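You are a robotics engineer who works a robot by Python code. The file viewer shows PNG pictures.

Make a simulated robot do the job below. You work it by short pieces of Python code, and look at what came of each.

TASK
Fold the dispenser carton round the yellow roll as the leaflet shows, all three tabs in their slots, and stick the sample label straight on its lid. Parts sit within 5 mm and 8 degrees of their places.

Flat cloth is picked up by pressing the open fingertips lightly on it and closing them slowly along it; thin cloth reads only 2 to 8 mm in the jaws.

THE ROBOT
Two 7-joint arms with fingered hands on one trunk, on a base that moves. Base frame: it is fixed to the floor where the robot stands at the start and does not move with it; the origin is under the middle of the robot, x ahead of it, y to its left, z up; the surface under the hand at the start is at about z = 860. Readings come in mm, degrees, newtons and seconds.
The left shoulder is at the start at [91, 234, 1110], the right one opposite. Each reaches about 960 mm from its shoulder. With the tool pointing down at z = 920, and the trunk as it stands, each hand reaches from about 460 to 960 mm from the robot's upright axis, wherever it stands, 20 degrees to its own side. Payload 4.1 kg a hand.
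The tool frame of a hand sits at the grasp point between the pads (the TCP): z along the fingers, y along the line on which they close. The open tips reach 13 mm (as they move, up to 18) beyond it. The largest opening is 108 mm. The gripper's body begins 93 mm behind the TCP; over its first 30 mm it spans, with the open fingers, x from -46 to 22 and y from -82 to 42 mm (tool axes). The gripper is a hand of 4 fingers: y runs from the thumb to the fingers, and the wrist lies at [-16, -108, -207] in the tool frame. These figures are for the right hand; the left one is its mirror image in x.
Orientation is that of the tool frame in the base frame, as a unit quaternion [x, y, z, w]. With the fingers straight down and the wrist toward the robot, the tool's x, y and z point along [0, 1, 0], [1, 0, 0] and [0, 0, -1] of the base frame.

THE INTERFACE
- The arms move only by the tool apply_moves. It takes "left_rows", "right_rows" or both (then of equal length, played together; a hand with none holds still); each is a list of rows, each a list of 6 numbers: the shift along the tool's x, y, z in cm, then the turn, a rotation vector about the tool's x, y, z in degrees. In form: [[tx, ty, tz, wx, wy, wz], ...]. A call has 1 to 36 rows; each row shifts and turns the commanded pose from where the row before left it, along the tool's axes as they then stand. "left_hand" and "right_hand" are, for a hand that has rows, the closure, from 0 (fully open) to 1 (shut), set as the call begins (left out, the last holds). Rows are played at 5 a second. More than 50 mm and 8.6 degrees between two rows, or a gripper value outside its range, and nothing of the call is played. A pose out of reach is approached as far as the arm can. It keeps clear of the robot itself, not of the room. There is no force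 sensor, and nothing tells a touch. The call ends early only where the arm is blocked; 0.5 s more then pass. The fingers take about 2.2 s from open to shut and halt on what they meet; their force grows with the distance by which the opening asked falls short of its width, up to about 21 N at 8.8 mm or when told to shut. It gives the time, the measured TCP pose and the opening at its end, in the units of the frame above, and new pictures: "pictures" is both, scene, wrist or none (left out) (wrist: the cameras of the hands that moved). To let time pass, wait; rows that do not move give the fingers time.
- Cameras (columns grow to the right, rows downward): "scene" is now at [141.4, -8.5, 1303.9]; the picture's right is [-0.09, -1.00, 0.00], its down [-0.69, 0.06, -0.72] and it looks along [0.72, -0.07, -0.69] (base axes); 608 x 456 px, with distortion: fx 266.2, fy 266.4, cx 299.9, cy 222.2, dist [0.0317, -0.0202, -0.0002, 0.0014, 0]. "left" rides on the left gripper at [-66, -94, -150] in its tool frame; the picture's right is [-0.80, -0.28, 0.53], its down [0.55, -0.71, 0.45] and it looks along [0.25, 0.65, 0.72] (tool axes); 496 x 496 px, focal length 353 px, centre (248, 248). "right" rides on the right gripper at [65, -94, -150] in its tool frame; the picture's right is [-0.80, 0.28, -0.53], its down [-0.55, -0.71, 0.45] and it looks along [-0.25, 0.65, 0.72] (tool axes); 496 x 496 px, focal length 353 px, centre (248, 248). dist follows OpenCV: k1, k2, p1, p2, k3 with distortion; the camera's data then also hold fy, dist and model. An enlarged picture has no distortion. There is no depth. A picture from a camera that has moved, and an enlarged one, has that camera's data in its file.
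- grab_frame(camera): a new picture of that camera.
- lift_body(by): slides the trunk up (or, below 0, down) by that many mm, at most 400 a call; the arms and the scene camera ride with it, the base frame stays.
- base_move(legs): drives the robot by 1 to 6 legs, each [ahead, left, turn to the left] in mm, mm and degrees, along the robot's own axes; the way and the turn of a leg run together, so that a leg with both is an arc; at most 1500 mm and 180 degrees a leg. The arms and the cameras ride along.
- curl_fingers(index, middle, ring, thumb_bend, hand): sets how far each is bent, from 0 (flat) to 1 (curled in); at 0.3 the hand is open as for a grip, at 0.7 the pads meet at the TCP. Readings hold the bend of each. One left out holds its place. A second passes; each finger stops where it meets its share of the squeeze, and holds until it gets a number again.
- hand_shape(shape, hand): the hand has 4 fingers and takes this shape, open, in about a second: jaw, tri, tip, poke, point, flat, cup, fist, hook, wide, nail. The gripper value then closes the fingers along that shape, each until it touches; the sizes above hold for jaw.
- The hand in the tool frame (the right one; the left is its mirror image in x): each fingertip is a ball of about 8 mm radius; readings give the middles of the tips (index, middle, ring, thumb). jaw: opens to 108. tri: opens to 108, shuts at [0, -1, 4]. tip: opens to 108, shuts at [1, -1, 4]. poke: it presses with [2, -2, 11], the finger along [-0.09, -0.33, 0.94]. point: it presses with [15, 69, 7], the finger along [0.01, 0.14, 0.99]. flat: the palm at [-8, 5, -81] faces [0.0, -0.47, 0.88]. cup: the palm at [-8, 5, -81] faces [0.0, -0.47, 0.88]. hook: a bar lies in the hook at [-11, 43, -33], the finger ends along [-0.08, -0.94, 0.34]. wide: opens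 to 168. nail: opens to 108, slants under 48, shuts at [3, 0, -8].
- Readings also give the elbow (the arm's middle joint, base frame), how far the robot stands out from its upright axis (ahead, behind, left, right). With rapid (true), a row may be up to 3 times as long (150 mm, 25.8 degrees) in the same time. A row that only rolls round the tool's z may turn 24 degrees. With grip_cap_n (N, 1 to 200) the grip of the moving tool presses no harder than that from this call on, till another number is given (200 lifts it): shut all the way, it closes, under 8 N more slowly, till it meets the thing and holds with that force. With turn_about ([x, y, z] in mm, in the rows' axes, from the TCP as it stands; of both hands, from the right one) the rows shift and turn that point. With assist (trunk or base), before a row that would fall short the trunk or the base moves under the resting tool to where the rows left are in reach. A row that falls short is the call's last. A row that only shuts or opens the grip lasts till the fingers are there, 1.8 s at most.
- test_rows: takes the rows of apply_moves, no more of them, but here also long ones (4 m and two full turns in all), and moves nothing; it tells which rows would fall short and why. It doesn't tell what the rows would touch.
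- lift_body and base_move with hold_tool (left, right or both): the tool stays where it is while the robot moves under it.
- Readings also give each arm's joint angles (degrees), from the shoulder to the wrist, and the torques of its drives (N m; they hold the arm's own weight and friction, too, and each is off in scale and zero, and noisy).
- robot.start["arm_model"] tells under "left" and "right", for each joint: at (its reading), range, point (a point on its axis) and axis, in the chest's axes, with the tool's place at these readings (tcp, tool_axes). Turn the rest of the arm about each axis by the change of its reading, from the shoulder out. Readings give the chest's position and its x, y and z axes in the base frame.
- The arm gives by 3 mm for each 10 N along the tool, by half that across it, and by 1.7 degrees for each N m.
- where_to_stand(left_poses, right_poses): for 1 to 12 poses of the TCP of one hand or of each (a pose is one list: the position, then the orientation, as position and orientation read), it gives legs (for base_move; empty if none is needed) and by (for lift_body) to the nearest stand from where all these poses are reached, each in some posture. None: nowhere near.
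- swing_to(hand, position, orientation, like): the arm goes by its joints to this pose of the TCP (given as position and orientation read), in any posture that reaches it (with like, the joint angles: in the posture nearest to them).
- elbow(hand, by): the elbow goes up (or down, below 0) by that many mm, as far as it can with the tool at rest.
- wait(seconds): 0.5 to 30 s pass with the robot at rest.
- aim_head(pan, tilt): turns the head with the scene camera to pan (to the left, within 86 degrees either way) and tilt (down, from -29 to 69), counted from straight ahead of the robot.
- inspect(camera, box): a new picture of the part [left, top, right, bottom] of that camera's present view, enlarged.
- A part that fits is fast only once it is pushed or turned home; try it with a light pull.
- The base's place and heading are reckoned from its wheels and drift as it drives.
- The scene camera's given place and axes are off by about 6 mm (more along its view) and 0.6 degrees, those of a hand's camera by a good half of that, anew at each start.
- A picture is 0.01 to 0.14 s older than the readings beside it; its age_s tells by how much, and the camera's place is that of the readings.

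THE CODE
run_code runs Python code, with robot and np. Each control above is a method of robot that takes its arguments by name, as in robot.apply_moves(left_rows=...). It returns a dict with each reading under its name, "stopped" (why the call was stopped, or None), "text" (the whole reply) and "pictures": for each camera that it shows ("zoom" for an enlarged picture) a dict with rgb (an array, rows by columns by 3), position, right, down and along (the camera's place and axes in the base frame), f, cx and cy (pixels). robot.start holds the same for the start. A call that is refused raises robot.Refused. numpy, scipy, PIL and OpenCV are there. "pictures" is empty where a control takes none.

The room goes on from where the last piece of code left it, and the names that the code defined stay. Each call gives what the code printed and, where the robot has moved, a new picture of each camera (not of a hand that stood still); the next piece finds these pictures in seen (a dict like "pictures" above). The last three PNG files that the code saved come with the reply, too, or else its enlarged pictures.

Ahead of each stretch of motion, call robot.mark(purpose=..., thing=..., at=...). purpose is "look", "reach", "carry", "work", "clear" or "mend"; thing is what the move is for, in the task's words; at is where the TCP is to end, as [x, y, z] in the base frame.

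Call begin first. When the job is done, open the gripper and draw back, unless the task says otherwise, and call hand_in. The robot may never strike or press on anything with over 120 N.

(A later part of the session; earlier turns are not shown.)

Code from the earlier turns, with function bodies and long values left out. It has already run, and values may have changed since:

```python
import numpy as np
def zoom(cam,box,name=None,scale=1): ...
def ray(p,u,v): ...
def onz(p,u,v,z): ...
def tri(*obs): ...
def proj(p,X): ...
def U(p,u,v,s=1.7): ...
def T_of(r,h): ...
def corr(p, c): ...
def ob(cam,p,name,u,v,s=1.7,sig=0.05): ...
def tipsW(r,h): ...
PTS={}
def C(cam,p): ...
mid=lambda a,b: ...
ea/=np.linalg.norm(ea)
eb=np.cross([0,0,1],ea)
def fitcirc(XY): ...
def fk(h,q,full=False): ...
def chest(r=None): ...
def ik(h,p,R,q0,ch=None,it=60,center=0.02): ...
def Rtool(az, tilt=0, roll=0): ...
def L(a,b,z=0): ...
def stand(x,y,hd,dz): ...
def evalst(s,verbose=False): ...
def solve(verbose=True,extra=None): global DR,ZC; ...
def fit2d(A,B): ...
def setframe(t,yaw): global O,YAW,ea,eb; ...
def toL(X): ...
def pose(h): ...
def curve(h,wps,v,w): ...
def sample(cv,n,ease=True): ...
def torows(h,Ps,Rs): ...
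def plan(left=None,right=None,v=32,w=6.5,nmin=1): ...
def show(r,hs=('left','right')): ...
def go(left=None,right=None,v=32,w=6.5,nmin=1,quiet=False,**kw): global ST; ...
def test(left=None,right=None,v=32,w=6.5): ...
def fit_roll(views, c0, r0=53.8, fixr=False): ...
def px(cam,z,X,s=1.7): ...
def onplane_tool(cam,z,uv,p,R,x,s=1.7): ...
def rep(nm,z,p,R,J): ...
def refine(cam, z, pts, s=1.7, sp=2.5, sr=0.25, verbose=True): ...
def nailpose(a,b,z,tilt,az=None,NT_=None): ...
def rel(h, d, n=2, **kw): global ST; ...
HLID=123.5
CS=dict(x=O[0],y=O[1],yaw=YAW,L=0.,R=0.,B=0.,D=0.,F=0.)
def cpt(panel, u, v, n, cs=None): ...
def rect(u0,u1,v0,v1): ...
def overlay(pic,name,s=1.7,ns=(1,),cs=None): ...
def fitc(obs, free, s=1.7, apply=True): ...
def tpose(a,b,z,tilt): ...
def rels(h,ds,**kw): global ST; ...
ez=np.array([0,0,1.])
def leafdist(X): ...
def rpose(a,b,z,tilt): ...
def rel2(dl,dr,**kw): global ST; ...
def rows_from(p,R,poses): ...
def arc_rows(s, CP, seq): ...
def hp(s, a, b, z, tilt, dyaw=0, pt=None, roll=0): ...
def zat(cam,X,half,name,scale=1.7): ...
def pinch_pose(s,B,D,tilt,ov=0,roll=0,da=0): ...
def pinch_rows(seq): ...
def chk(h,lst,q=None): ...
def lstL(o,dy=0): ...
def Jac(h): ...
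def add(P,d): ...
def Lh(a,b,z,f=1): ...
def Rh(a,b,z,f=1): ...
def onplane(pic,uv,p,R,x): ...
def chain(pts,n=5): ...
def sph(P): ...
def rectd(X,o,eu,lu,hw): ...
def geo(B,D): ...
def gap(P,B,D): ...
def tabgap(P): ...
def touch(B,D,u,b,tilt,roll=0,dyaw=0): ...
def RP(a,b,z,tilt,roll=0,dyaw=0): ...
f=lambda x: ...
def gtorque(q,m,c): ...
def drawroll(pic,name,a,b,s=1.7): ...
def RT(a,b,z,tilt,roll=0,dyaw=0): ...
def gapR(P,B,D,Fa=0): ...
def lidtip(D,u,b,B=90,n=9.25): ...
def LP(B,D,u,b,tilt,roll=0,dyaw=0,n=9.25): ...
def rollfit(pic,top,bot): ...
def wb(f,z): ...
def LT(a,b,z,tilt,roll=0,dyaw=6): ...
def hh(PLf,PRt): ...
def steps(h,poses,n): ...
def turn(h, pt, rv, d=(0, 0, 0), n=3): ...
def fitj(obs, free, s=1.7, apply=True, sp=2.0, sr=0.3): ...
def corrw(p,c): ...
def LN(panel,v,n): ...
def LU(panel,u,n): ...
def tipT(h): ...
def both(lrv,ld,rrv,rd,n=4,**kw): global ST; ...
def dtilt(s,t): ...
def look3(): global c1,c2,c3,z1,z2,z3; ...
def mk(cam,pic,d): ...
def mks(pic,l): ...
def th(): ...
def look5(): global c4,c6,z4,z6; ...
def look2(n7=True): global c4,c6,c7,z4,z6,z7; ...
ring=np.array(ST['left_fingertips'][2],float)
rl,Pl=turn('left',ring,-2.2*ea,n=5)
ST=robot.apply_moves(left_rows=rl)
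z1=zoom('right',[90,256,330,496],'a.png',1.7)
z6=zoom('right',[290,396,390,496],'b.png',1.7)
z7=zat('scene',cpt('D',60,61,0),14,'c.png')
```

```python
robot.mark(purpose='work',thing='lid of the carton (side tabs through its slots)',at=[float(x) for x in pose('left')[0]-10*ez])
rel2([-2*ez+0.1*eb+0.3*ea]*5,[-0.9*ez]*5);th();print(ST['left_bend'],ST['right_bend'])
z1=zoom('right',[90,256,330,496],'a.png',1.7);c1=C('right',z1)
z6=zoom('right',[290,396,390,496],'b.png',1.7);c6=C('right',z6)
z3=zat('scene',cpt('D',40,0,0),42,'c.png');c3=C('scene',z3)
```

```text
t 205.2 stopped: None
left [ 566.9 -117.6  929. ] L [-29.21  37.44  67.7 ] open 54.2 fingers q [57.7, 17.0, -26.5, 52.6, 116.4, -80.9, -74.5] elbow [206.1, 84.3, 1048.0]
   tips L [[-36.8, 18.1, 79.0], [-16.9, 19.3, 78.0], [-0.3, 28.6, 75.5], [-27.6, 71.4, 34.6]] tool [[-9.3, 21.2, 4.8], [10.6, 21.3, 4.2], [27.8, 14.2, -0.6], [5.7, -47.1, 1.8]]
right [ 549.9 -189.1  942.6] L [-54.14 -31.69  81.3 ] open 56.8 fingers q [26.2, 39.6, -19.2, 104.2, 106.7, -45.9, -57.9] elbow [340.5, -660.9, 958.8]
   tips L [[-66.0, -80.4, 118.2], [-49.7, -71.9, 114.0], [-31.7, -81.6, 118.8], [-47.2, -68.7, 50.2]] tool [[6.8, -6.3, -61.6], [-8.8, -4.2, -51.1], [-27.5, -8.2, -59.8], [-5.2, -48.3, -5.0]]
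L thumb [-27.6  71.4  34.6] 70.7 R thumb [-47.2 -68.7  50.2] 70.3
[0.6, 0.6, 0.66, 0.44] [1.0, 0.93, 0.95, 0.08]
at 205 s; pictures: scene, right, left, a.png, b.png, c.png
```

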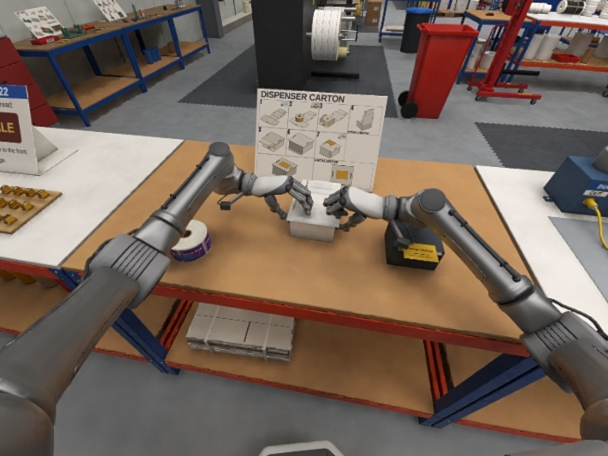

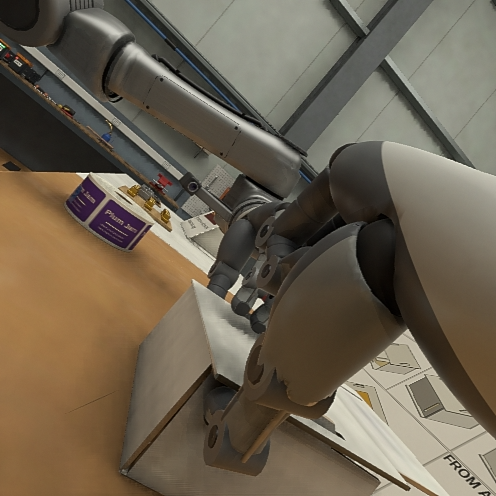

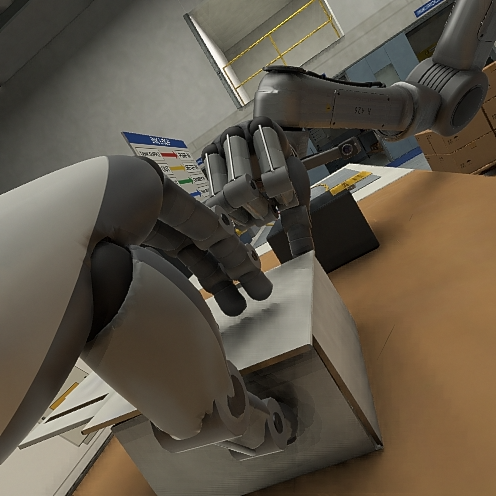

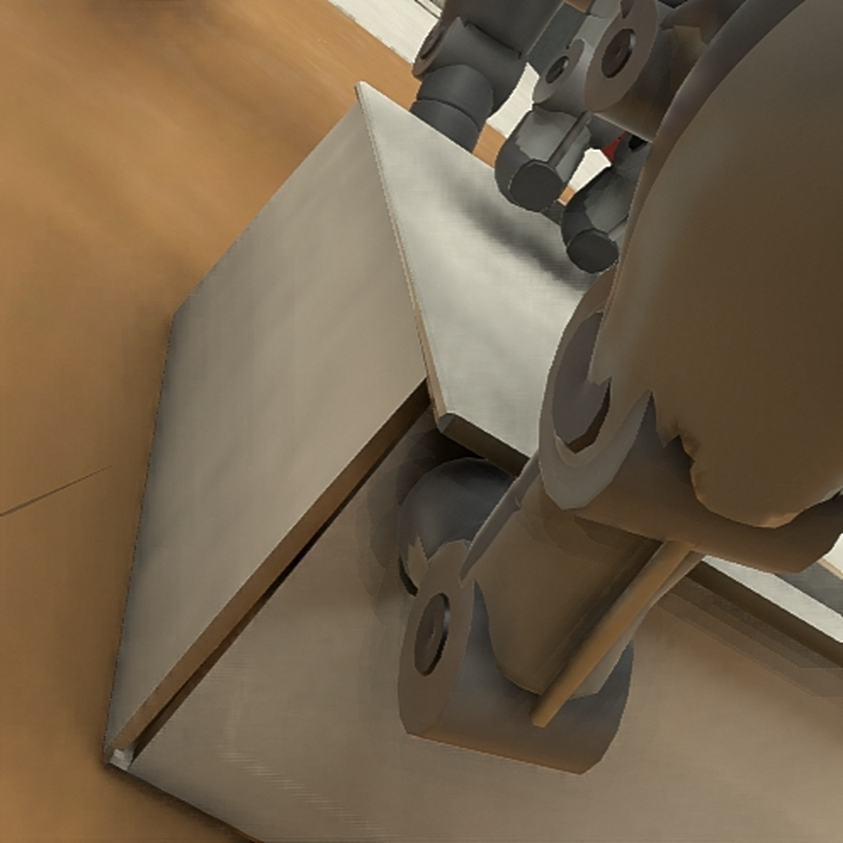

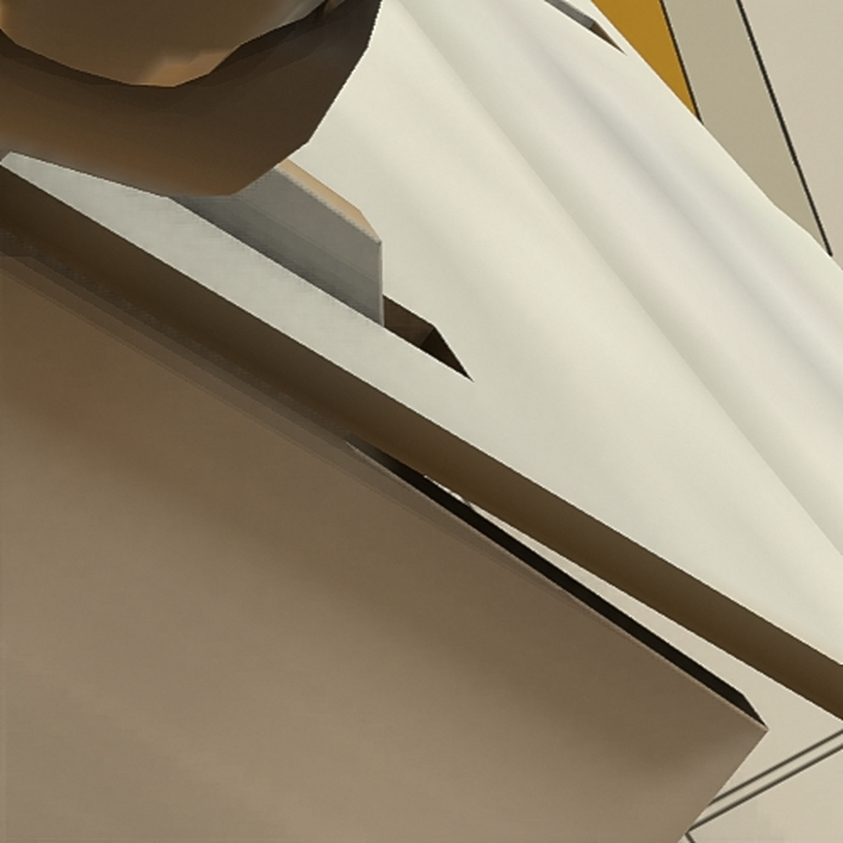

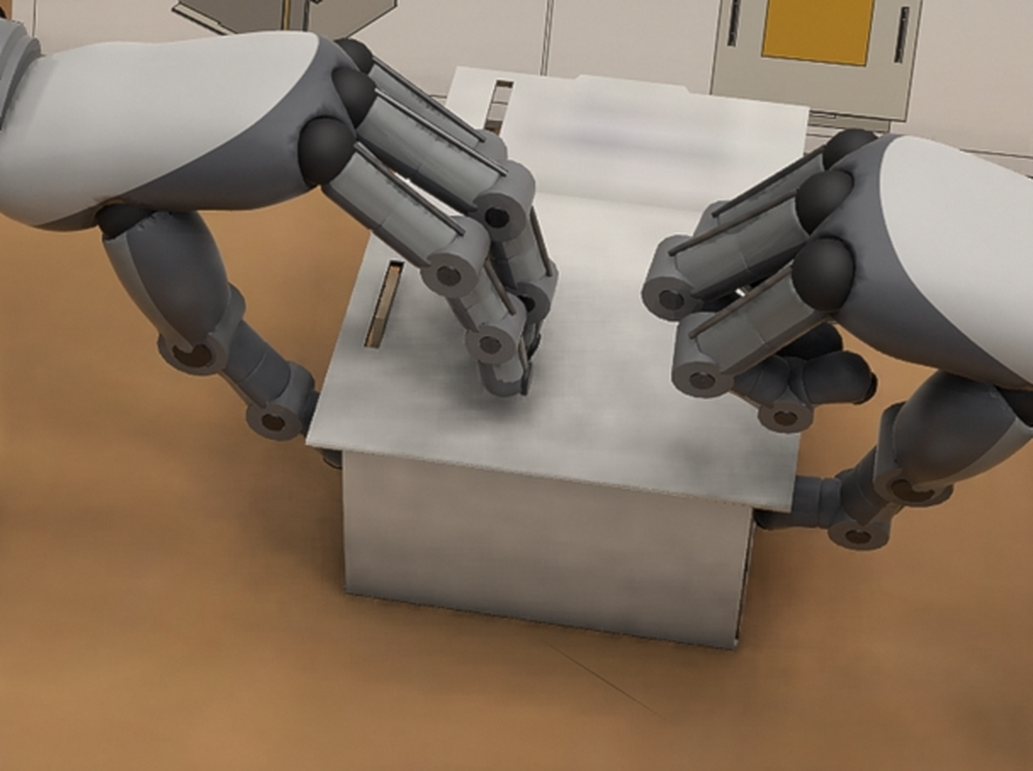

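```python
obs=mk('right',c1,dict(lidc=(448,413),lide=(530,457),lidf=(470,152),bo=[(425,377),(108,744)],bi=[(428,402),(124,747)],bf=[(175,316),(357,104)],wr=[(220,655),(134,758)],wb=[(256,841)]))\
 +mks(c3,[(346,592),(737,649),(306,443),(793,508)])+[('scene',c3,('F',59,-60.7,-1),(809,106)),('scene',c3,('F',59,60.7,-1),(457,66)),('scene',c3,('D',41.8,63.3,-1),(365,346))]\
 +mk('right',c6,dict(t4=(382,241),wfc=(767,730)))+[('right',c6,('D',81.6,-63.3,-1),(473,381)),('right',c6,('D',81.6,-58.7,-1),(434,325))]
cc=fitj(obs,['x','y','yaw','R','B','D','F']);th()
print({k:np.round(toL(v),1) for k,v in PTS.items() if np.ndim(v)==1 and len(v)==3})
z8=zoom('right',[340,396,440,496],'a.png',1.7)
z9=zoom('left',[0,356,140,496],'b.png',1.7)
z10=zat('scene',L(150,-60,60),110,'c.png')
```

```text
{'x': (598.63, 1.62), 'y': (-151.27, 1.61), 'yaw': (6.66, 0.17), 'R': (90.62, 0.29), 'B': (90.59, 0.21), 'D': (85.77, 0.2), 'F': (1.67, 0.77)}
res [0.3 0.3 0.2 0.5 0.3 0.5 0.2 0.1 0.1 0.2 0.2 0.9 0.5 0.6 0.6 0.3 0.2 0.  0.1 0.1 0.1 0.1 0.3]
{'right': array([ 0.57, -1.67,  1.28, -0.27, -0.11,  0.35]), 'scene': array([-0.14,  0.39, -0.14,  0.1 ,  0.14, -0.01])}
L thumb [-25.9  71.1  34.6] 70.7 R thumb [-46.  -69.   50.2] 69.7
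{'L_5': array([229.2, 239.4,  87.5]), 'L_56': array([232. , 140.2,  88.8]), 'L_67': array([235.1,  40. ,  87. ]), 'L_bl': array([182.9, 247.8,   5.3]), 'L_br': array([ 192.9, -170.3,    5.8]), 'L_f1': array([315.7, 241.9, 239.6]), 'L_f4': array([ 325.4, -158.2,  238.9]), 'L_f4b': array([ 283. , -159.5,  164.1]), 'L_fa': array([ 237.5, -159.9,   87.6]), 'L_fbl': array([185.6, 239.4,  13.2]), 'L_fbr': array([ 195.9, -161.8,   12.3]), 'L_tl': array([331.1, 251.6, 265.4]), 'L_tr': array([ 341. , -166.8,  265.2]), 'L_x12': array([276.2, 140.6, 162.9]), 'L_x23': array([278.4,  40.6, 163.1]), 'c_base_fr': array([157. ,  41. ,   2.6]), 'c_lid_r0': array([-26.4, -22.3,   2.5]), 'c_lid_r1': array([-145.5,  -55.7,    2.4]), 'c_sR0': array([-70.4, -20.7,   2.5]), 'c_sR1': array([-69.1, -25.3,   2.5]), 'c_sR2': array([-107.3,  -36. ,    2.5]), 'c_sR3': array([-108.7,  -31.5,    2.5]), 'c_slot_r': array([138.9,  77.5,   2.6]), 'c_tab1': array([118. , -43.6,   2.5]), 'c_tab2': array([ 96.9, -49.6,   2.5]), 'c_wallR_b': array([ 48.1, -51.9,   2.4]), 'c_wallR_f': array([160.4, -20.2,   2.6]), 'c_wallR_in_b': array([32. ,  4.9,  2.4]), 'c_wallR_in_f': array([144.1,  37.2,   2.5]), 'lab_fr': array([ -88.6, -305.4,   75.1]), 'lab_nl': array([-140.5, -230.5,   74.9]), 'lab_nr': array([-138.5, -306.4,   74.9]), 'c_base_fl': array([124.2, 157.9,   2.5]), 'c_fl_l1': array([-238.3,   55.9,    2.5]), 'c_fl_r1': array([-205.2,  -61. ,    2.5]), 'c_lid_l0': array([-65.9, 116.3,   2.5]), 'c_lid_l1': array([-184.5,   82.5,    2.5]), 'c_wallL_b': array([-17.3, 180.8,   2.5]), 'c_wallL_f': array([ 94.7, 212.4,   2.5]), 'lab_fl': array([ -90.8, -229. ,   75.8]), 'rollP': array([-150.2,  321.6,   52.6]), 'rollY': array([ -4.6, 469.6,  52.8]), 'rollY2': array([ 23.4, 346.1,  53.3])}
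at 205 s; pictures: a.png, b.png, c.png
```

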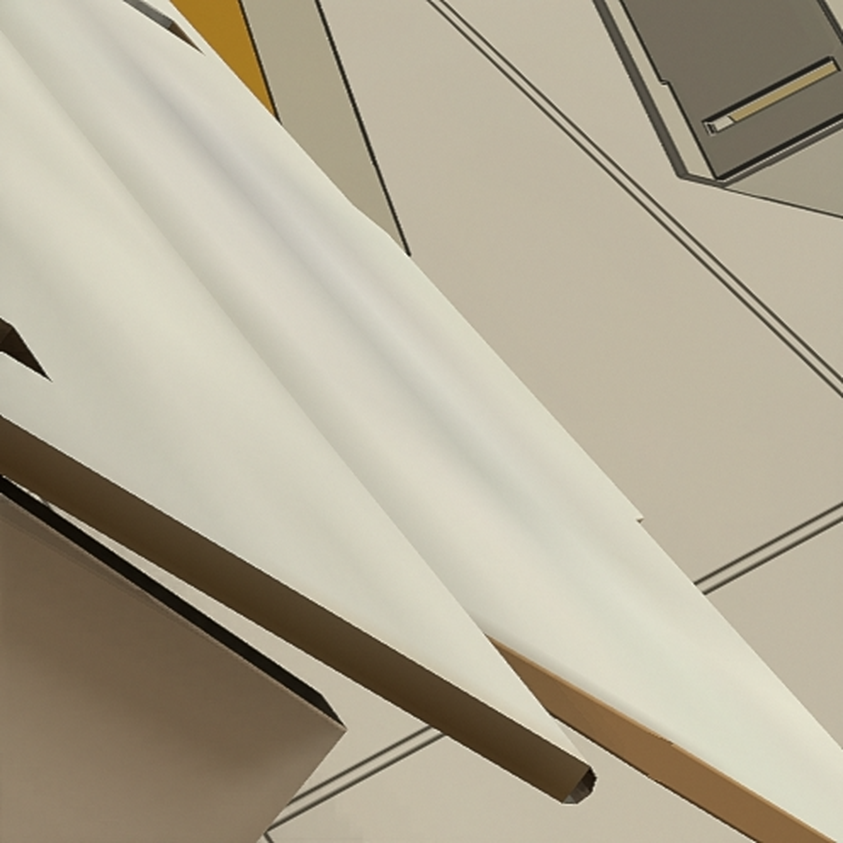

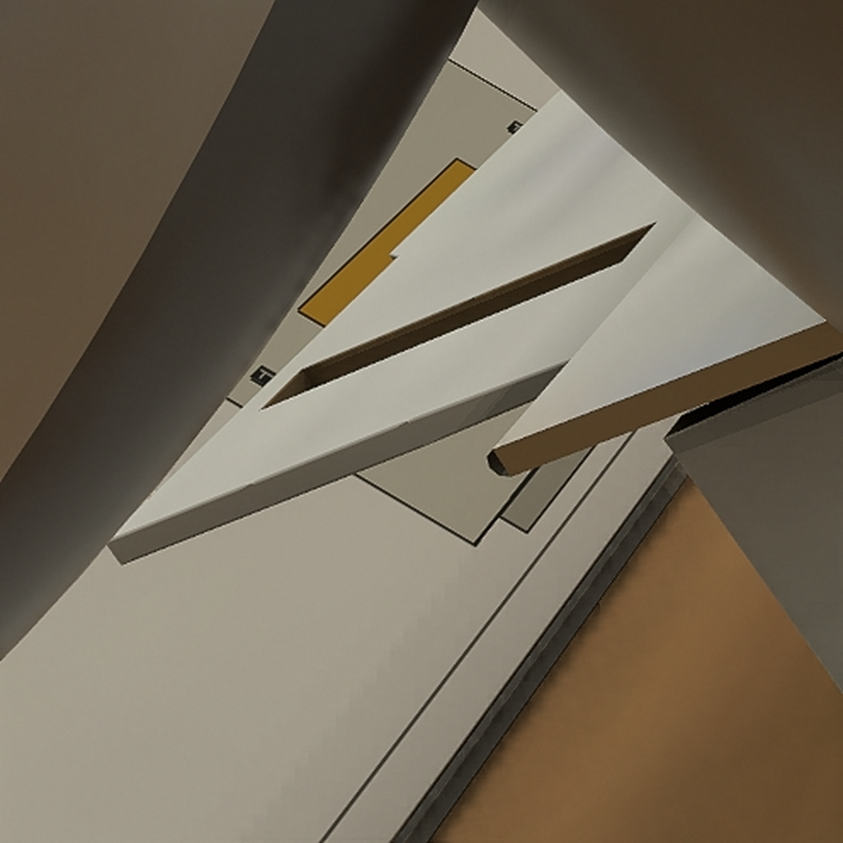

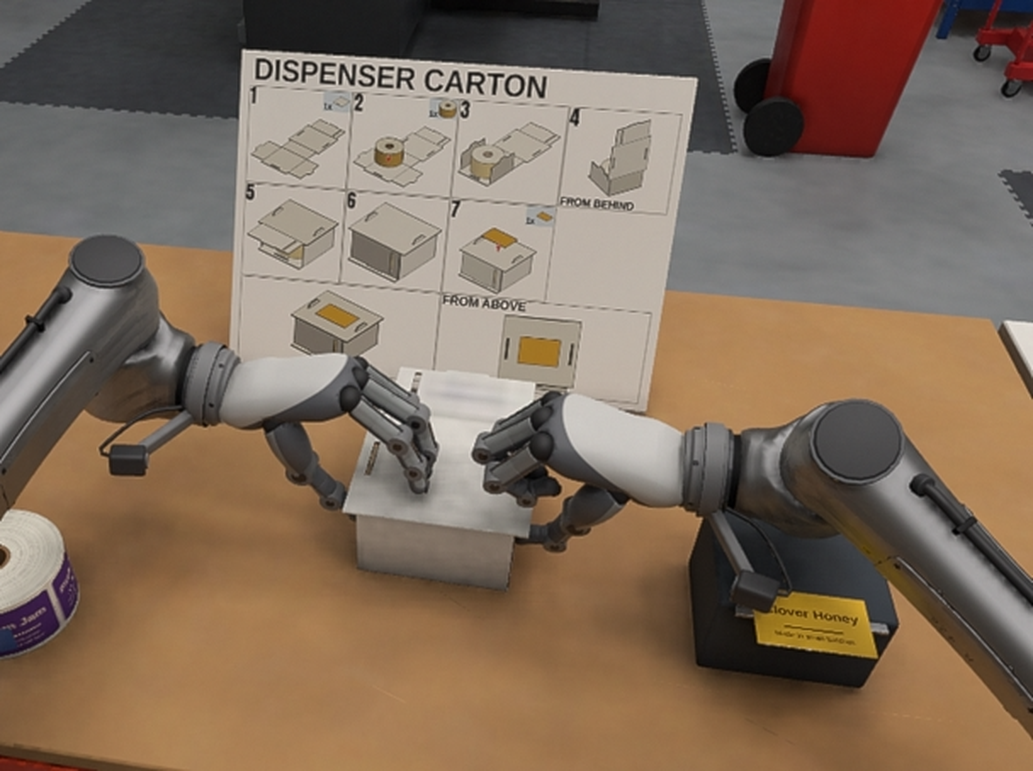

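```python
BEAK=np.array([[9,8,4,8],[-10,8,4,8],[-28,8,0,8],[1,-9,3,8],[9,22,-13,9],[-10,25,-12,9],[-28,22,-17,9],[9,36,-36,10.5],[-10,42,-34,10.5],[-28,36,-40,10.5],[1,-24,-14,10.5],[0,-36,-48,13]],float)
IDX=BEAK[0,:3]
def FP(th,d,tilt=28,roll=12,b=-10,lid=0,off=0,dyaw=0):
    # beak touching the flap (folded th deg from the lid's plane), index d mm from the hinge
    o,eu,no=geo(CS['B'],180-CS['B']-lid);H=o+eu*HLID;t=np.radians(th-lid)
    u=np.array([np.cos(t),0,-np.sin(t)]);n=np.array([np.sin(t),0,np.cos(t)])
    X=H+u*d+n*9.25;P=hp(-1,X[0],b,X[2],tilt,dyaw=dyaw,pt=IDX,roll=roll)
    S=toL(BEAK[:,:3]@P[1].T+P[0]);uu=(S-H)@u;nn=(S-H)@n
    g=np.where((uu>-2)&(uu<61),nn-1.25-BEAK[:,3],99);i=g.argmin()
    sh=(off-g[i])*n
    FP.info=(int(i),round(uu[i],1),np.round(S[0]+sh,1),round((S[:,2]+sh[2]-BEAK[:,3]).min(),1))
    return (P[0]+sh[0]*ea+sh[2]*ez,P[1])
for a_ in ((0,36,30,2),(30,38,28,6),(55,38,28,10),(70,32,28,12),(82,26,28,12),(91,24,28,12)):
    P=FP(*a_);print(a_,np.round(toL(P[0]),1),FP.info)
p0,R0=pose('right')
P1=(p0-17*eb+1*ez,R0)
R2=hp(-1,0,0,0,43,roll=-3)[1];P2=(p0-30*eb+16*ea+32*ez,R2)
P3=(L(55,-40,116),hp(-1,0,0,0,35,roll=0)[1])
P4=FP(0,36,30,2,lid=3.6,off=10);P5=FP(12,37,29,4,lid=2);P6=FP(30,38,28,6)
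chk('right',[('P1',P1),('P2',P2),('P3',P3),('P4',P4),('P6',P6),('82',FP(82,26)),('91',FP(91,24))])
print([hh(pose('left'),P) for P in (P1,P2,P3,P4,P6)])
test(right=[P1,P2,P3,P4,P5,P6,FP(55,38,28,10),FP(82,26)])
```

```text
(0, 36, 30, 2) [108.1 -18.9  78.9] (3, np.float64(43.7), array([ 99.1, -10. ,  79.7]), np.float64(63.8))
(30, 38, 28, 6) [111.2 -18.9  53.2] (3, np.float64(48.2), array([102.3, -10. ,  54.4]), np.float64(38.5))
(55, 38, 28, 10) [101.3 -18.9  34.9] (0, np.float64(38.0), array([ 92.5, -10. ,  36.7]), np.float64(20.3))
(70, 32, 28, 12) [ 91.5 -18.9  33.5] (0, np.float64(32.0), array([ 82.8, -10. ,  35.6]), np.float64(19.0))
(82, 26, 28, 12) [ 84.7 -18.9  36. ] (0, np.float64(26.0), array([ 75.9, -10. ,  38.1]), np.float64(21.5))
(91, 24, 28, 12) [ 80.7 -18.9  36.3] (0, np.float64(24.0), array([ 72. , -10. ,  38.4]), np.float64(21.8))
right P1 [ 23.  32.  -9. 104. 101. -57. -57.] 0.0 0.0 elb [-337. -447.   67.] wrist [ -51. -274.  147.] cam [-127. -220.  111.]
right P2 [ 28.  33.  -7. 102. 100. -64. -50.] 0.0 0.0 elb [-310. -442.   86.] wrist [ -25. -282.  192.] cam [-104. -233.  155.]
right P3 [ 44.  32. -12.  79.  98. -70. -53.] 0.0 0.0 elb [-234. -388.  151.] wrist [  71. -247.  223.] cam [ -10. -203.  185.]
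right P4 [ 56.  28. -15.  57.  96. -73. -60.] 0.0 0.0 elb [-197. -330.  201.] wrist [ 127. -216.  224.] cam [  44. -175.  184.]
right P6 [ 60.  24. -13.  42.  94. -76. -67.] 0.0 0.0 elb [-191. -297.  215.] wrist [ 141. -212.  183.] cam [  56. -172.  148.]
right 82 [ 56.  24. -14.  47.  96. -77. -60.] 0.0 0.0 elb [-201. -308.  192.] wrist [ 128. -212.  162.] cam [  39. -172.  136.]
right 91 [ 55.  25. -15.  50.  96. -76. -59.] 0.0 0.0 elb [-204. -314.  187.] wrist [ 124. -212.  162.] cam [  35. -172.  136.]
[np.float64(47.5), np.float64(62.7), np.float64(68.4), np.float64(86.4), np.float64(91.5)]
11 every row is in reach
right fingertips at the last pose, as now bent (base frame): [[694.0, -193.0, 949.0], [706.0, -185.0, 938.0], [726.0, -190.0, 940.0], [692.0, -204.0, 879.0]]
at 205 s; pictures: scene
```

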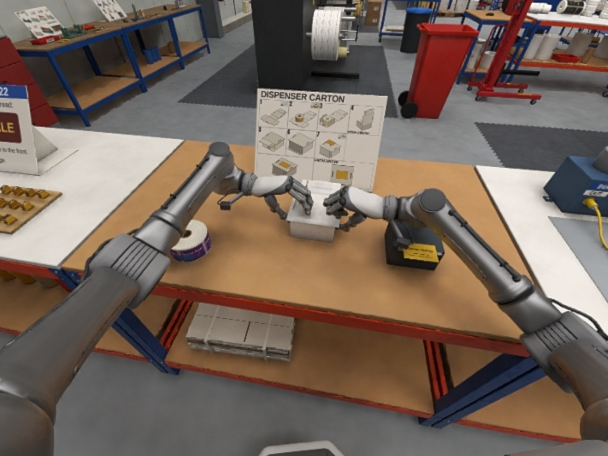

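```python
robot.mark(purpose='reach',thing='front flap of the carton',at=[float(x) for x in P4[0]])
go(right=[P1,P2],v=16)
go(right=[P3,FP(0,36,30,2,lid=3.6,off=16)],v=16,w=3,right_hand=1.0)
show(ST,['left'])
z1=zoom('right',[100,150,446,496],'a.png',1.7);c1=C('right',z1)
z3=zat('scene',cpt('D',80,0,0),46,'c.png');c3=C('scene',z3)
```

```text
t 206.7 stopped: None
right [ 569.3 -217.5  977. ] L [-36.81 -62.38 115.7 ] open 56.5 fingers q [30.1, 44.1, -17.2, 102.5, 110.0, -52.1, -53.2] elbow [362.5, -670.4, 994.2]
   tips L [[-45.4, -109.1, 156.0], [-29.5, -100.3, 150.5], [-11.0, -109.2, 155.0], [-29.8, -99.8, 87.4]] tool [[6.8, -6.3, -61.6], [-8.8, -4.2, -51.1], [-27.5, -8.2, -59.8], [-5.6, -46.9, -4.7]]
   err right [ 0.03 -0.46  2.4 ] [0.06 0.31 0.17] rows 5
t 209.4 stopped: None
right [ 705.7 -156.1  965.3] L [105.79 -17.21 104.  ] open 0.0 nail q [57.0, 33.5, -24.9, 59.8, 105.6, -67.0, -59.1] elbow [448.5, -526.6, 1078.2]
   tips L [[101.8, -19.3, 112.1], [115.8, -49.3, 150.4], [135.0, -56.3, 155.9], [102.5, -27.2, 109.8]] tool [[4.3, 2.2, -7.9], [-8.6, -4.1, -56.5], [-27.6, -6.9, -65.3], [3.4, -5.8, -10.0]]
   err right [-0.09  1.72 -1.27] [ 0.3  -0.   -0.32] rows 11
t 209.4 stopped: None
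left [ 566.9 -117.5  928.7] L [-27.6   37.22  67.4 ] open 54.2 fingers q [57.5, 17.1, -26.5, 53.2, 116.5, -80.7, -74.3] elbow [207.1, 81.8, 1042.0]
   tips L [[-35.2, 18.0, 78.8], [-15.4, 19.2, 77.8], [1.3, 28.4, 75.3], [-25.9, 71.0, 34.0]] tool [[-9.3, 21.2, 4.8], [10.6, 21.3, 4.2], [27.8, 14.2, -0.6], [5.7, -47.1, 1.8]]
at 209 s; pictures: scene, right, a.png, c.png
```

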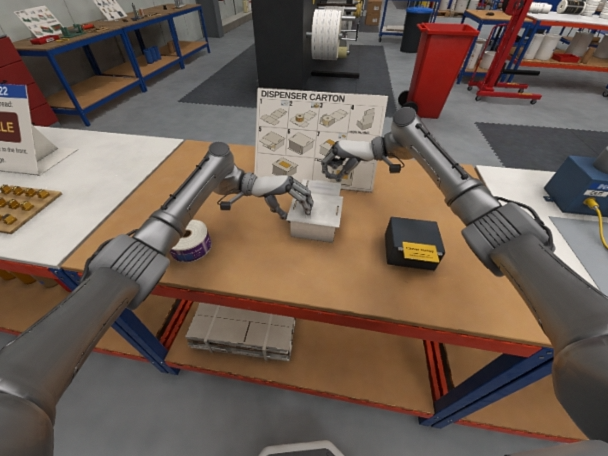

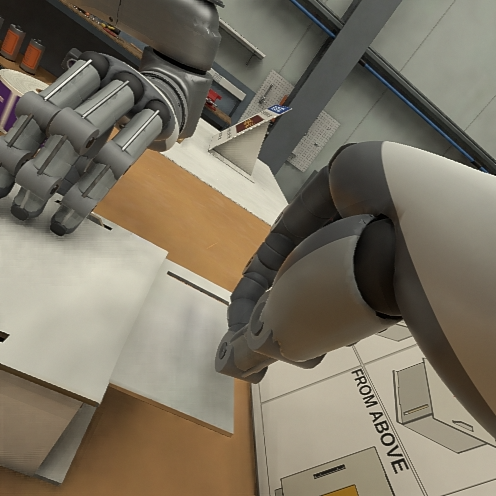

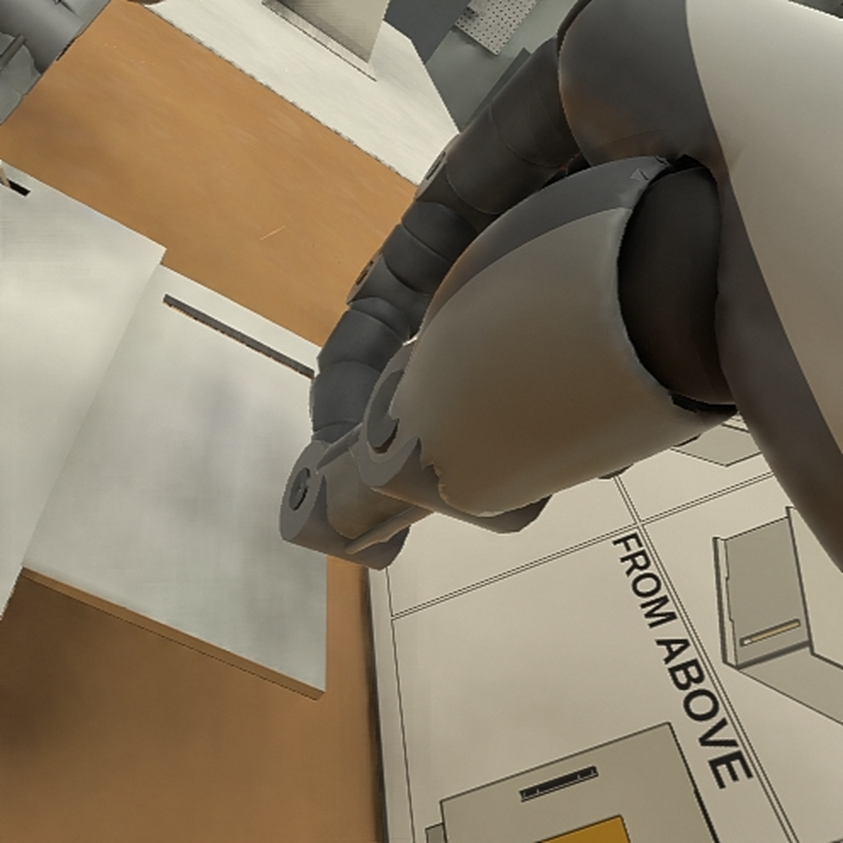

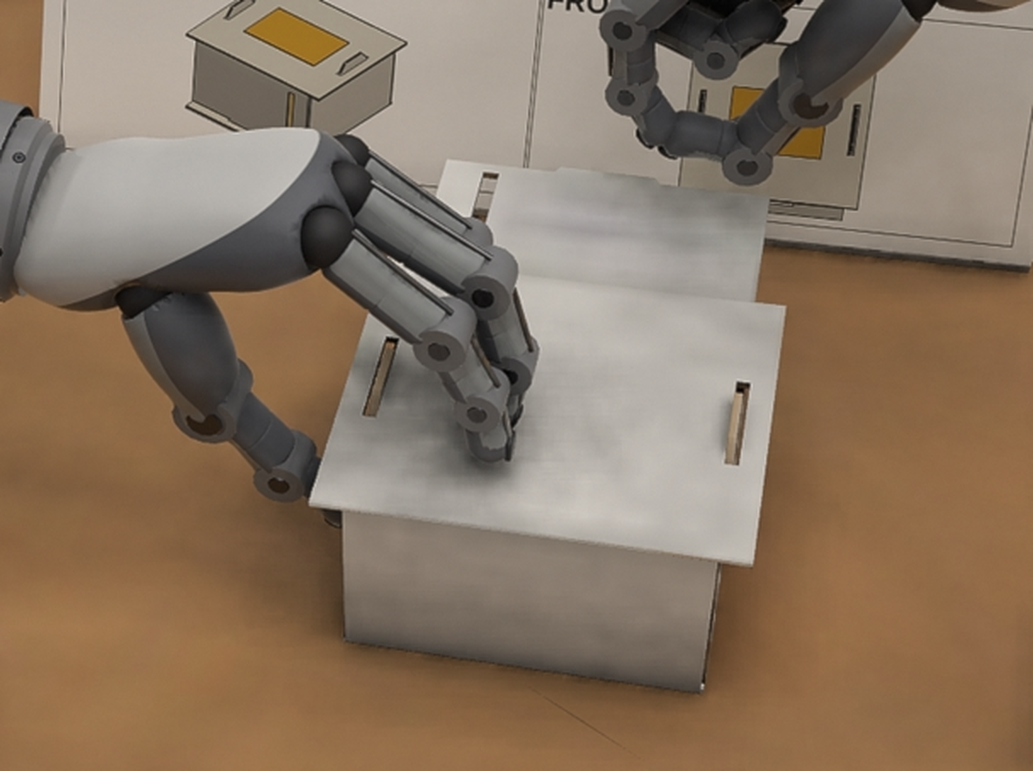

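```python
ST=robot.hand_shape(shape='poke',hand='right');show(ST,['right']);print(ST['right_bend'])
z1=zoom('right',[0,150,346,496],'a.png',1.7);c1=C('right',z1)
z3=zat('scene',cpt('D',110,0,0)+30*ez,50,'c.png');c3=C('scene',z3)
```

```text
t 211.0 stopped: None
right [ 705.9 -156.1  965.5] L [105.99 -17.23 104.2 ] open 0.0 poke q [56.9, 33.6, -25.0, 60.0, 105.5, -66.8, -59.0] elbow [447.0, -527.8, 1076.9]
   tips L [[103.6, -11.0, 102.4], [117.0, -43.2, 140.6], [133.8, -51.3, 147.6], [100.9, -38.9, 138.5]] tool [[2.4, 4.4, 4.8], [-10.0, -3.8, -44.8], [-26.6, -6.9, -55.3], [6.0, -1.5, -40.4]]
[0.68, 0.9, 0.92, 1.0]
at 211 s; pictures: scene, a.png, c.png
```

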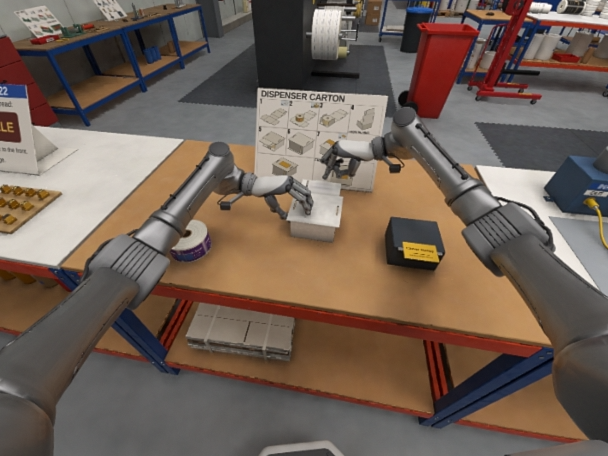

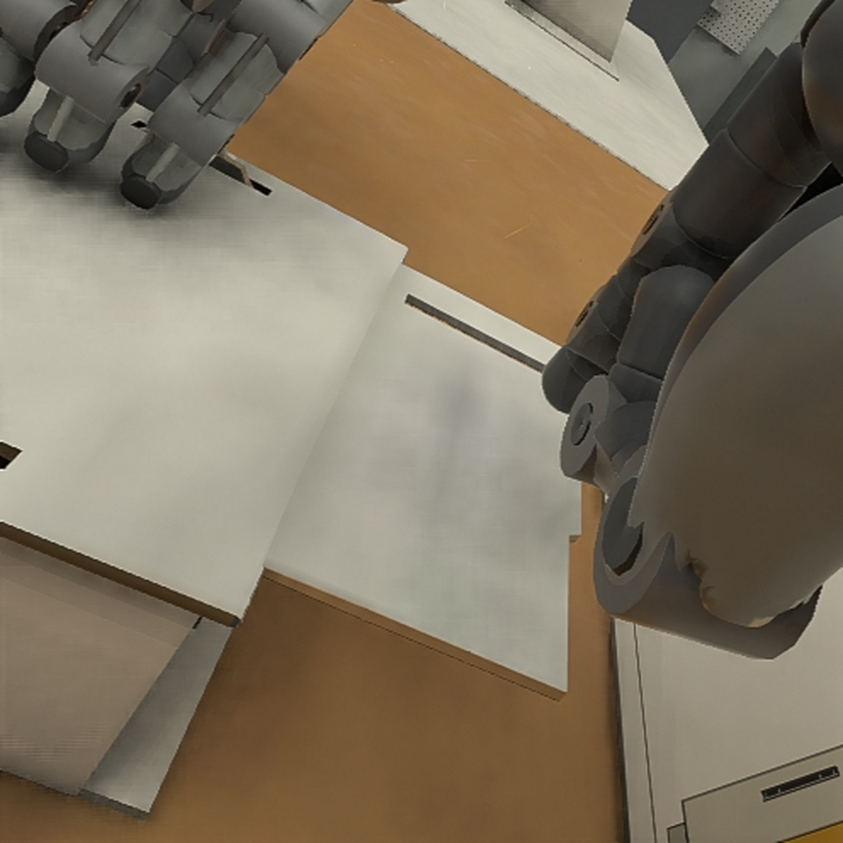

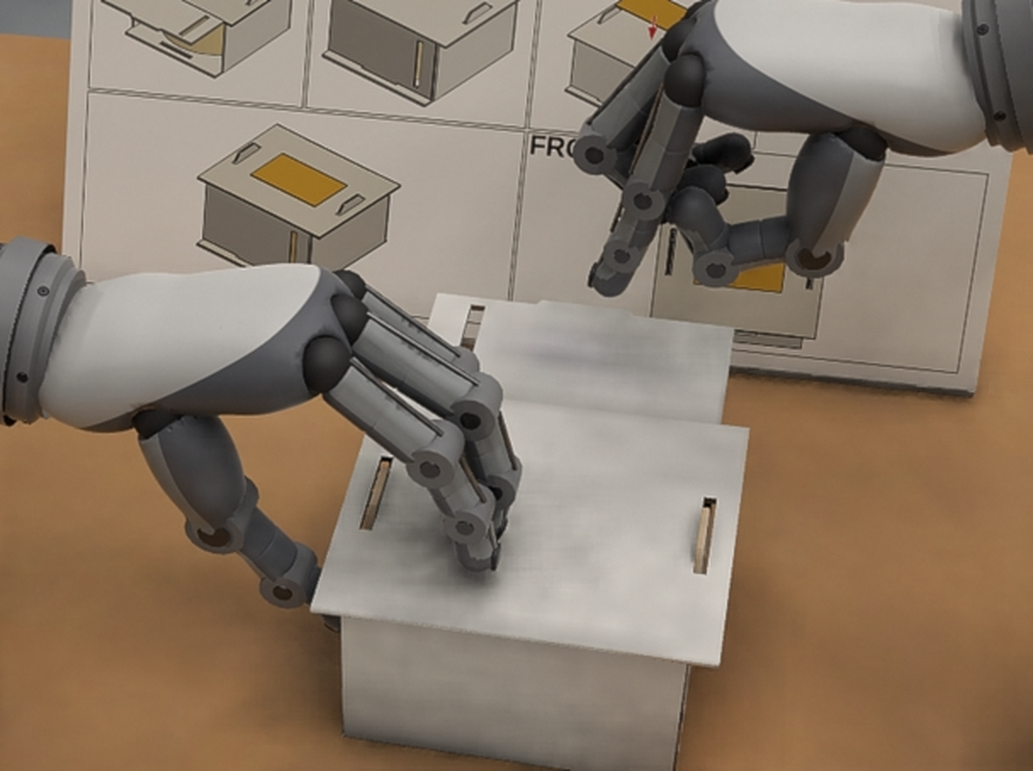

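```python
BEAK=np.array([[2.4,4.4,4.8,8],[4,12,-14,9.5],[6,19,-37,10.5],[9,33,-87,11],[3,-24,-21,11],[0,-49,-44,13],[6,-1.5,-40,8],[-12,35,-36,11],[-28,22,-37,11]],float);IDX=BEAK[0,:3]
for a_ in ((0,38,26,6),(15,39,24,9),(30,39,22,12),(55,38,20,18),(70,32,20,21),(82,26,20,22),(91,24,20,22)):
    P=FP(*a_);print(a_,np.round(toL(P[0]),1),FP.info,round(leafdist(P[0]+P[1]@np.array([-16,-108,-207.]))[0]))
path=[FP(0,38,26,6,lid=3.6,off=2),FP(15,39,24,9,lid=1),FP(30,39,22,12)]
test(right=path+[FP(55,38,20,18),FP(82,26,20,22),FP(91,24,20,22)])
robot.mark(purpose='work',thing='front flap of the carton',at=[float(x) for x in path[-1][0]])
go(right=path,v=9,w=3);show(ST,['left'])
z1=zoom('right',[0,150,346,496],'a.png',1.7);c1=C('right',z1)
z3=zat('scene',cpt('D',80,0,0),46,'c.png');c3=C('scene',z3)
```

```text
(0, 38, 26, 6) [103.8 -16.1  73.9] (0, np.float64(38.0), array([101.1, -10. ,  71.8]), np.float64(63.8)) 156
(15, 39, 24, 9) [106.  -16.   63.6] (0, np.float64(39.0), array([103.2, -10. ,  61.4]), np.float64(53.4)) 144
(30, 39, 22, 12) [104.5 -15.9  53.3] (0, np.float64(39.0), array([101.5, -10. ,  51.1]), np.float64(43.1)) 134
(55, 38, 20, 18) [ 95.7 -15.8  38.8] (0, np.float64(38.0), array([ 92.5, -10. ,  36.7]), np.float64(28.7)) 119
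(70, 32, 20, 21) [ 86.1 -15.8  37.6] (0, np.float64(32.0), array([ 82.8, -10. ,  35.6]), np.float64(27.6)) 118
(82, 26, 20, 22) [ 79.3 -15.8  40. ] (0, np.float64(26.0), array([ 75.9, -10. ,  38.1]), np.float64(30.1)) 122
(91, 24, 20, 22) [ 75.3 -15.8  40.3] (0, np.float64(24.0), array([ 72. , -10. ,  38.4]), np.float64(30.4)) 126
6 right hand would fall short: row 4 (row 4: the arm is stretched; short by 7.0 mm and 2.0 degrees; another posture of the arm reaches the last pose; with assist the robot looks for a place from which the rows are in reach)
right fingertips at the last pose, as now bent (base frame): [[672.0, -154.0, 899.0], [703.0, -176.0, 936.0], [722.0, -181.0, 937.0], [687.0, -173.0, 939.0]]
t 212.9 stopped: None
right [ 706.8 -155.   914.5] L [107.01 -16.24  53.2 ] open 0.0 poke q [66.0, 26.4, -27.6, 35.1, 103.7, -76.5, -63.3] elbow [455.5, -461.2, 1114.6]
   tips L [[104.5, -13.5, 50.9], [125.0, -39.4, 95.8], [144.6, -46.4, 98.9], [109.3, -36.6, 91.5]] tool [[2.0, 1.5, 3.6], [-8.8, -4.4, -50.8], [-27.3, -8.3, -60.0], [5.7, -4.6, -42.8]]
   err right [ 2.57 -0.07 -0.1 ] [ 0.06 -0.06  0.01] rows 7
t 212.9 stopped: None
left [ 566.7 -118.6  927.3] L [-27.93  36.15  66.  ] open 54.2 fingers q [57.6, 17.0, -26.6, 53.0, 116.4, -80.8, -74.2] elbow [207.9, 82.2, 1042.3]
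   tips L [[-35.6, 16.9, 77.3], [-15.7, 18.0, 76.3], [-0.1, 31.4, 71.5], [-26.2, 70.0, 32.7]] tool [[-9.3, 21.2, 4.8], [10.6, 21.3, 4.2], [27.1, 9.5, -1.6], [5.7, -47.1, 1.8]]
at 213 s; pictures: scene, right, a.png, c.png
```

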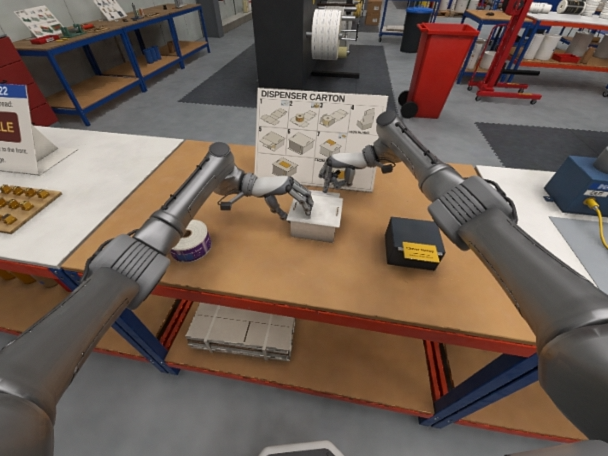

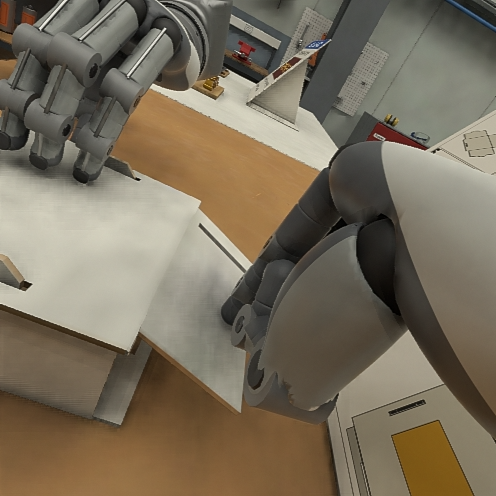

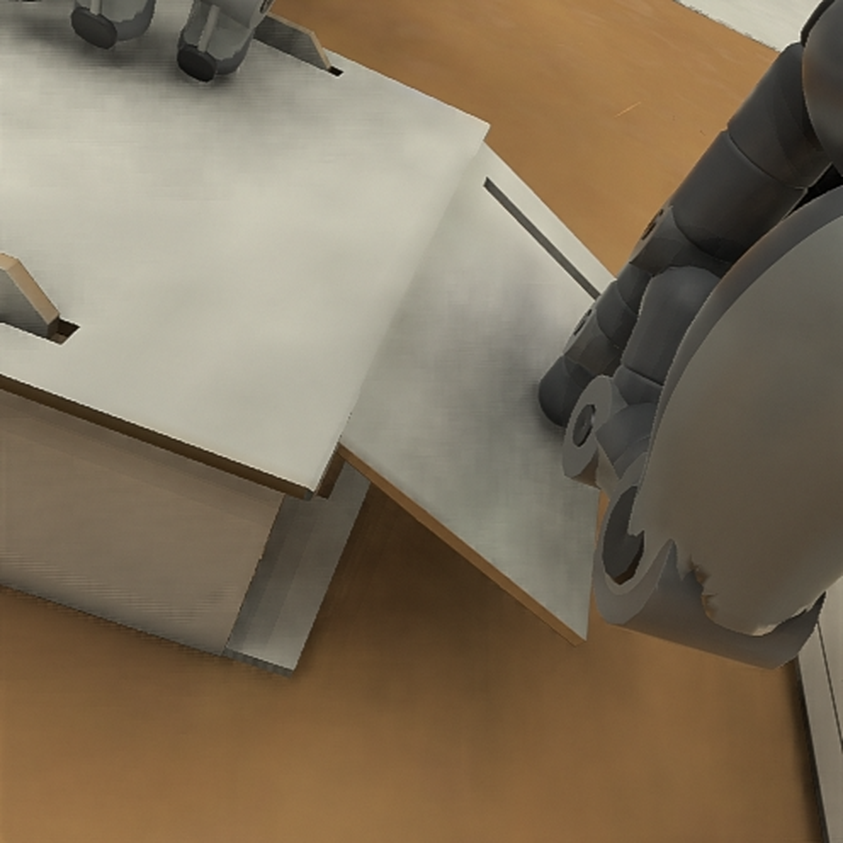

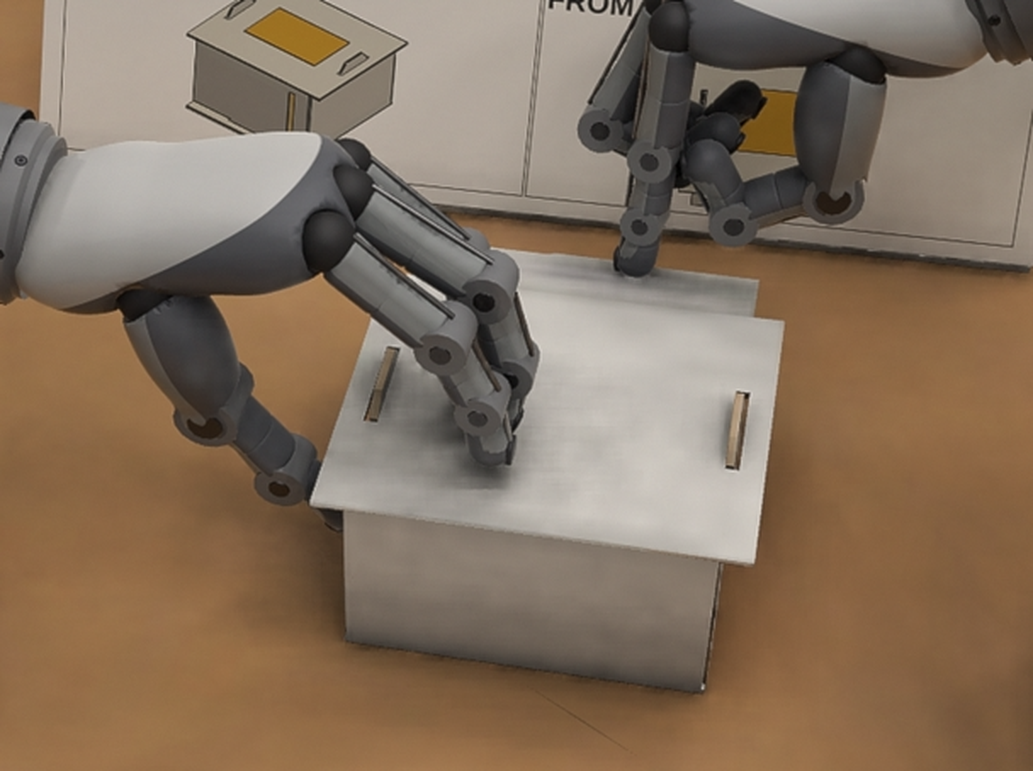

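```python
TL=tipT('left')
def LB(a,b,z,tilt,dyaw,roll=0): return hp(1,a,b,z,tilt,pt=TL,roll=roll,dyaw=dyaw)
W=[LB(-33,80,44,42,8,5),LB(-73,81,46,39,20,2),LB(-83,42,48,34,34),LB(-76,0,48,29,44),LB(-71.3,-8,47.5,28,45)]
tp=np.array(ST['left_fingertips'],float);tp[2]=[27.5,6,-2]
for P in W: print(np.round(toL(tp@P[1].T+P[0]),1).tolist())
test(left=W,v=24)
test(right=[FP(45,39,19,12),FP(58,37,17,13),FP(70,32,15,14),FP(82,26,15,14),FP(91,24,15,14)],v=8)
for a_ in ((45,39,19,12),(58,37,17,13),(70,32,15,14),(82,26,15,14),(91,24,15,14)):
    P=FP(*a_);print(a_,np.round(toL(P[0]),1),FP.info)
```

```text
[[-36.7, 25.7, 88.0], [-17.1, 28.8, 86.8], [-3.0, 46.5, 79.9], [-33.0, 80.0, 44.0]]
[[-66.9, 24.2, 86.5], [-48.3, 31.3, 86.3], [-38.0, 51.9, 81.2], [-73.0, 81.0, 46.0]]
[[-62.8, -14.7, 83.7], [-46.5, -3.4, 84.3], [-41.5, 19.5, 80.8], [-83.0, 42.0, 48.0]]
[[-44.3, -54.4, 78.5], [-30.1, -40.5, 79.1], [-29.3, -16.9, 77.1], [-76.0, 0.0, 48.0]]
[[-38.3, -62.2, 76.9], [-24.3, -48.0, 77.5], [-24.0, -24.5, 75.8], [-71.3, -8.0, 47.5]]
9 every row is in reach
left fingertips at the last pose, as now bent (base frame): [[568.0, -218.0, 938.0], [579.0, -202.0, 938.0], [580.0, -182.0, 938.0], [528.0, -169.0, 908.0]]
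7 every row is in reach
right fingertips at the last pose, as now bent (base frame): [[670.0, -158.0, 900.0], [696.0, -173.0, 947.0], [715.0, -177.0, 950.0], [679.0, -174.0, 944.0]]
(45, 39, 19, 12) [100.2 -15.7  44. ] (0, np.float64(39.0), array([ 97.2, -10. ,  41.5]), np.float64(33.5))
(58, 37, 17, 13) [ 93.7 -15.6  38.7] (0, np.float64(37.0), array([ 90.6, -10. ,  36.1]), np.float64(28.1))
(70, 32, 15, 14) [ 85.9 -15.5  38.5] (0, np.float64(32.0), array([ 82.8, -10. ,  35.6]), np.float64(27.6))
(82, 26, 15, 14) [ 79.1 -15.5  40.9] (0, np.float64(26.0), array([ 75.9, -10. ,  38.1]), np.float64(30.1))
(91, 24, 15, 14) [ 75.1 -15.5  41.2] (0, np.float64(24.0), array([ 72. , -10. ,  38.4]), np.float64(30.4))
at 213 s; pictures: scene
```

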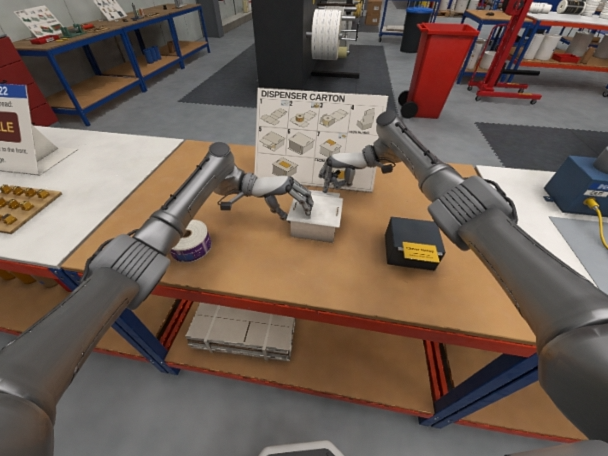

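```python
W=[LB(-32,80,45,42,8,5),LB(-73,81,47,39,22,2),LB(-83,42,49,34,40),LB(-76,2,49,29,53),LB(-71.0,-6,48,28,55)]
robot.mark(purpose='reach',thing='back of the carton (brace it)',at=[float(x) for x in W[-1][0]])
go(left=W,v=20,w=6);show(ST,['right'])
z1=zoom('right',[0,150,346,496],'a.png',1.7);c1=C('right',z1)
z2=zoom('left',[200,256,440,496],'b.png',1.7);c2=C('left',z2)
z3=zat('scene',cpt('D',60,0,0),46,'c.png');c3=C('scene',z3)
```

```text
t 216.5 stopped: None
left [ 562.5 -188.7  933.7] L [-40.23 -32.99  72.4 ] open 54.1 fingers q [37.3, 14.0, -42.6, 105.1, 24.7, -53.0, 14.9] elbow [118.7, 48.6, 924.2]
   tips L [[-28.4, -52.6, 78.1], [-18.2, -37.5, 79.2], [-21.7, -14.0, 76.7], [-70.3, -4.9, 48.6]] tool [[-9.3, 21.2, 4.8], [8.9, 21.4, 3.7], [26.2, 5.8, -1.7], [5.7, -47.1, 1.8]]
   err left [0.54 1.12 0.7 ] [ 0.03 -0.12  0.01] rows 11
t 216.5 stopped: None
right [ 706.9 -155.4  914.3] L [107.06 -16.65  53.  ] open 0.0 poke q [66.1, 26.4, -27.7, 35.4, 103.7, -76.4, -63.0] elbow [455.6, -455.6, 1113.4]
   tips L [[104.5, -13.9, 50.7], [125.1, -39.7, 95.7], [144.7, -46.8, 98.8], [109.3, -36.9, 91.3]] tool [[2.0, 1.5, 3.6], [-8.8, -4.4, -50.8], [-27.3, -8.3, -60.0], [5.7, -4.6, -42.8]]
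at 217 s; pictures: scene, left, a.png, b.png, c.png
```

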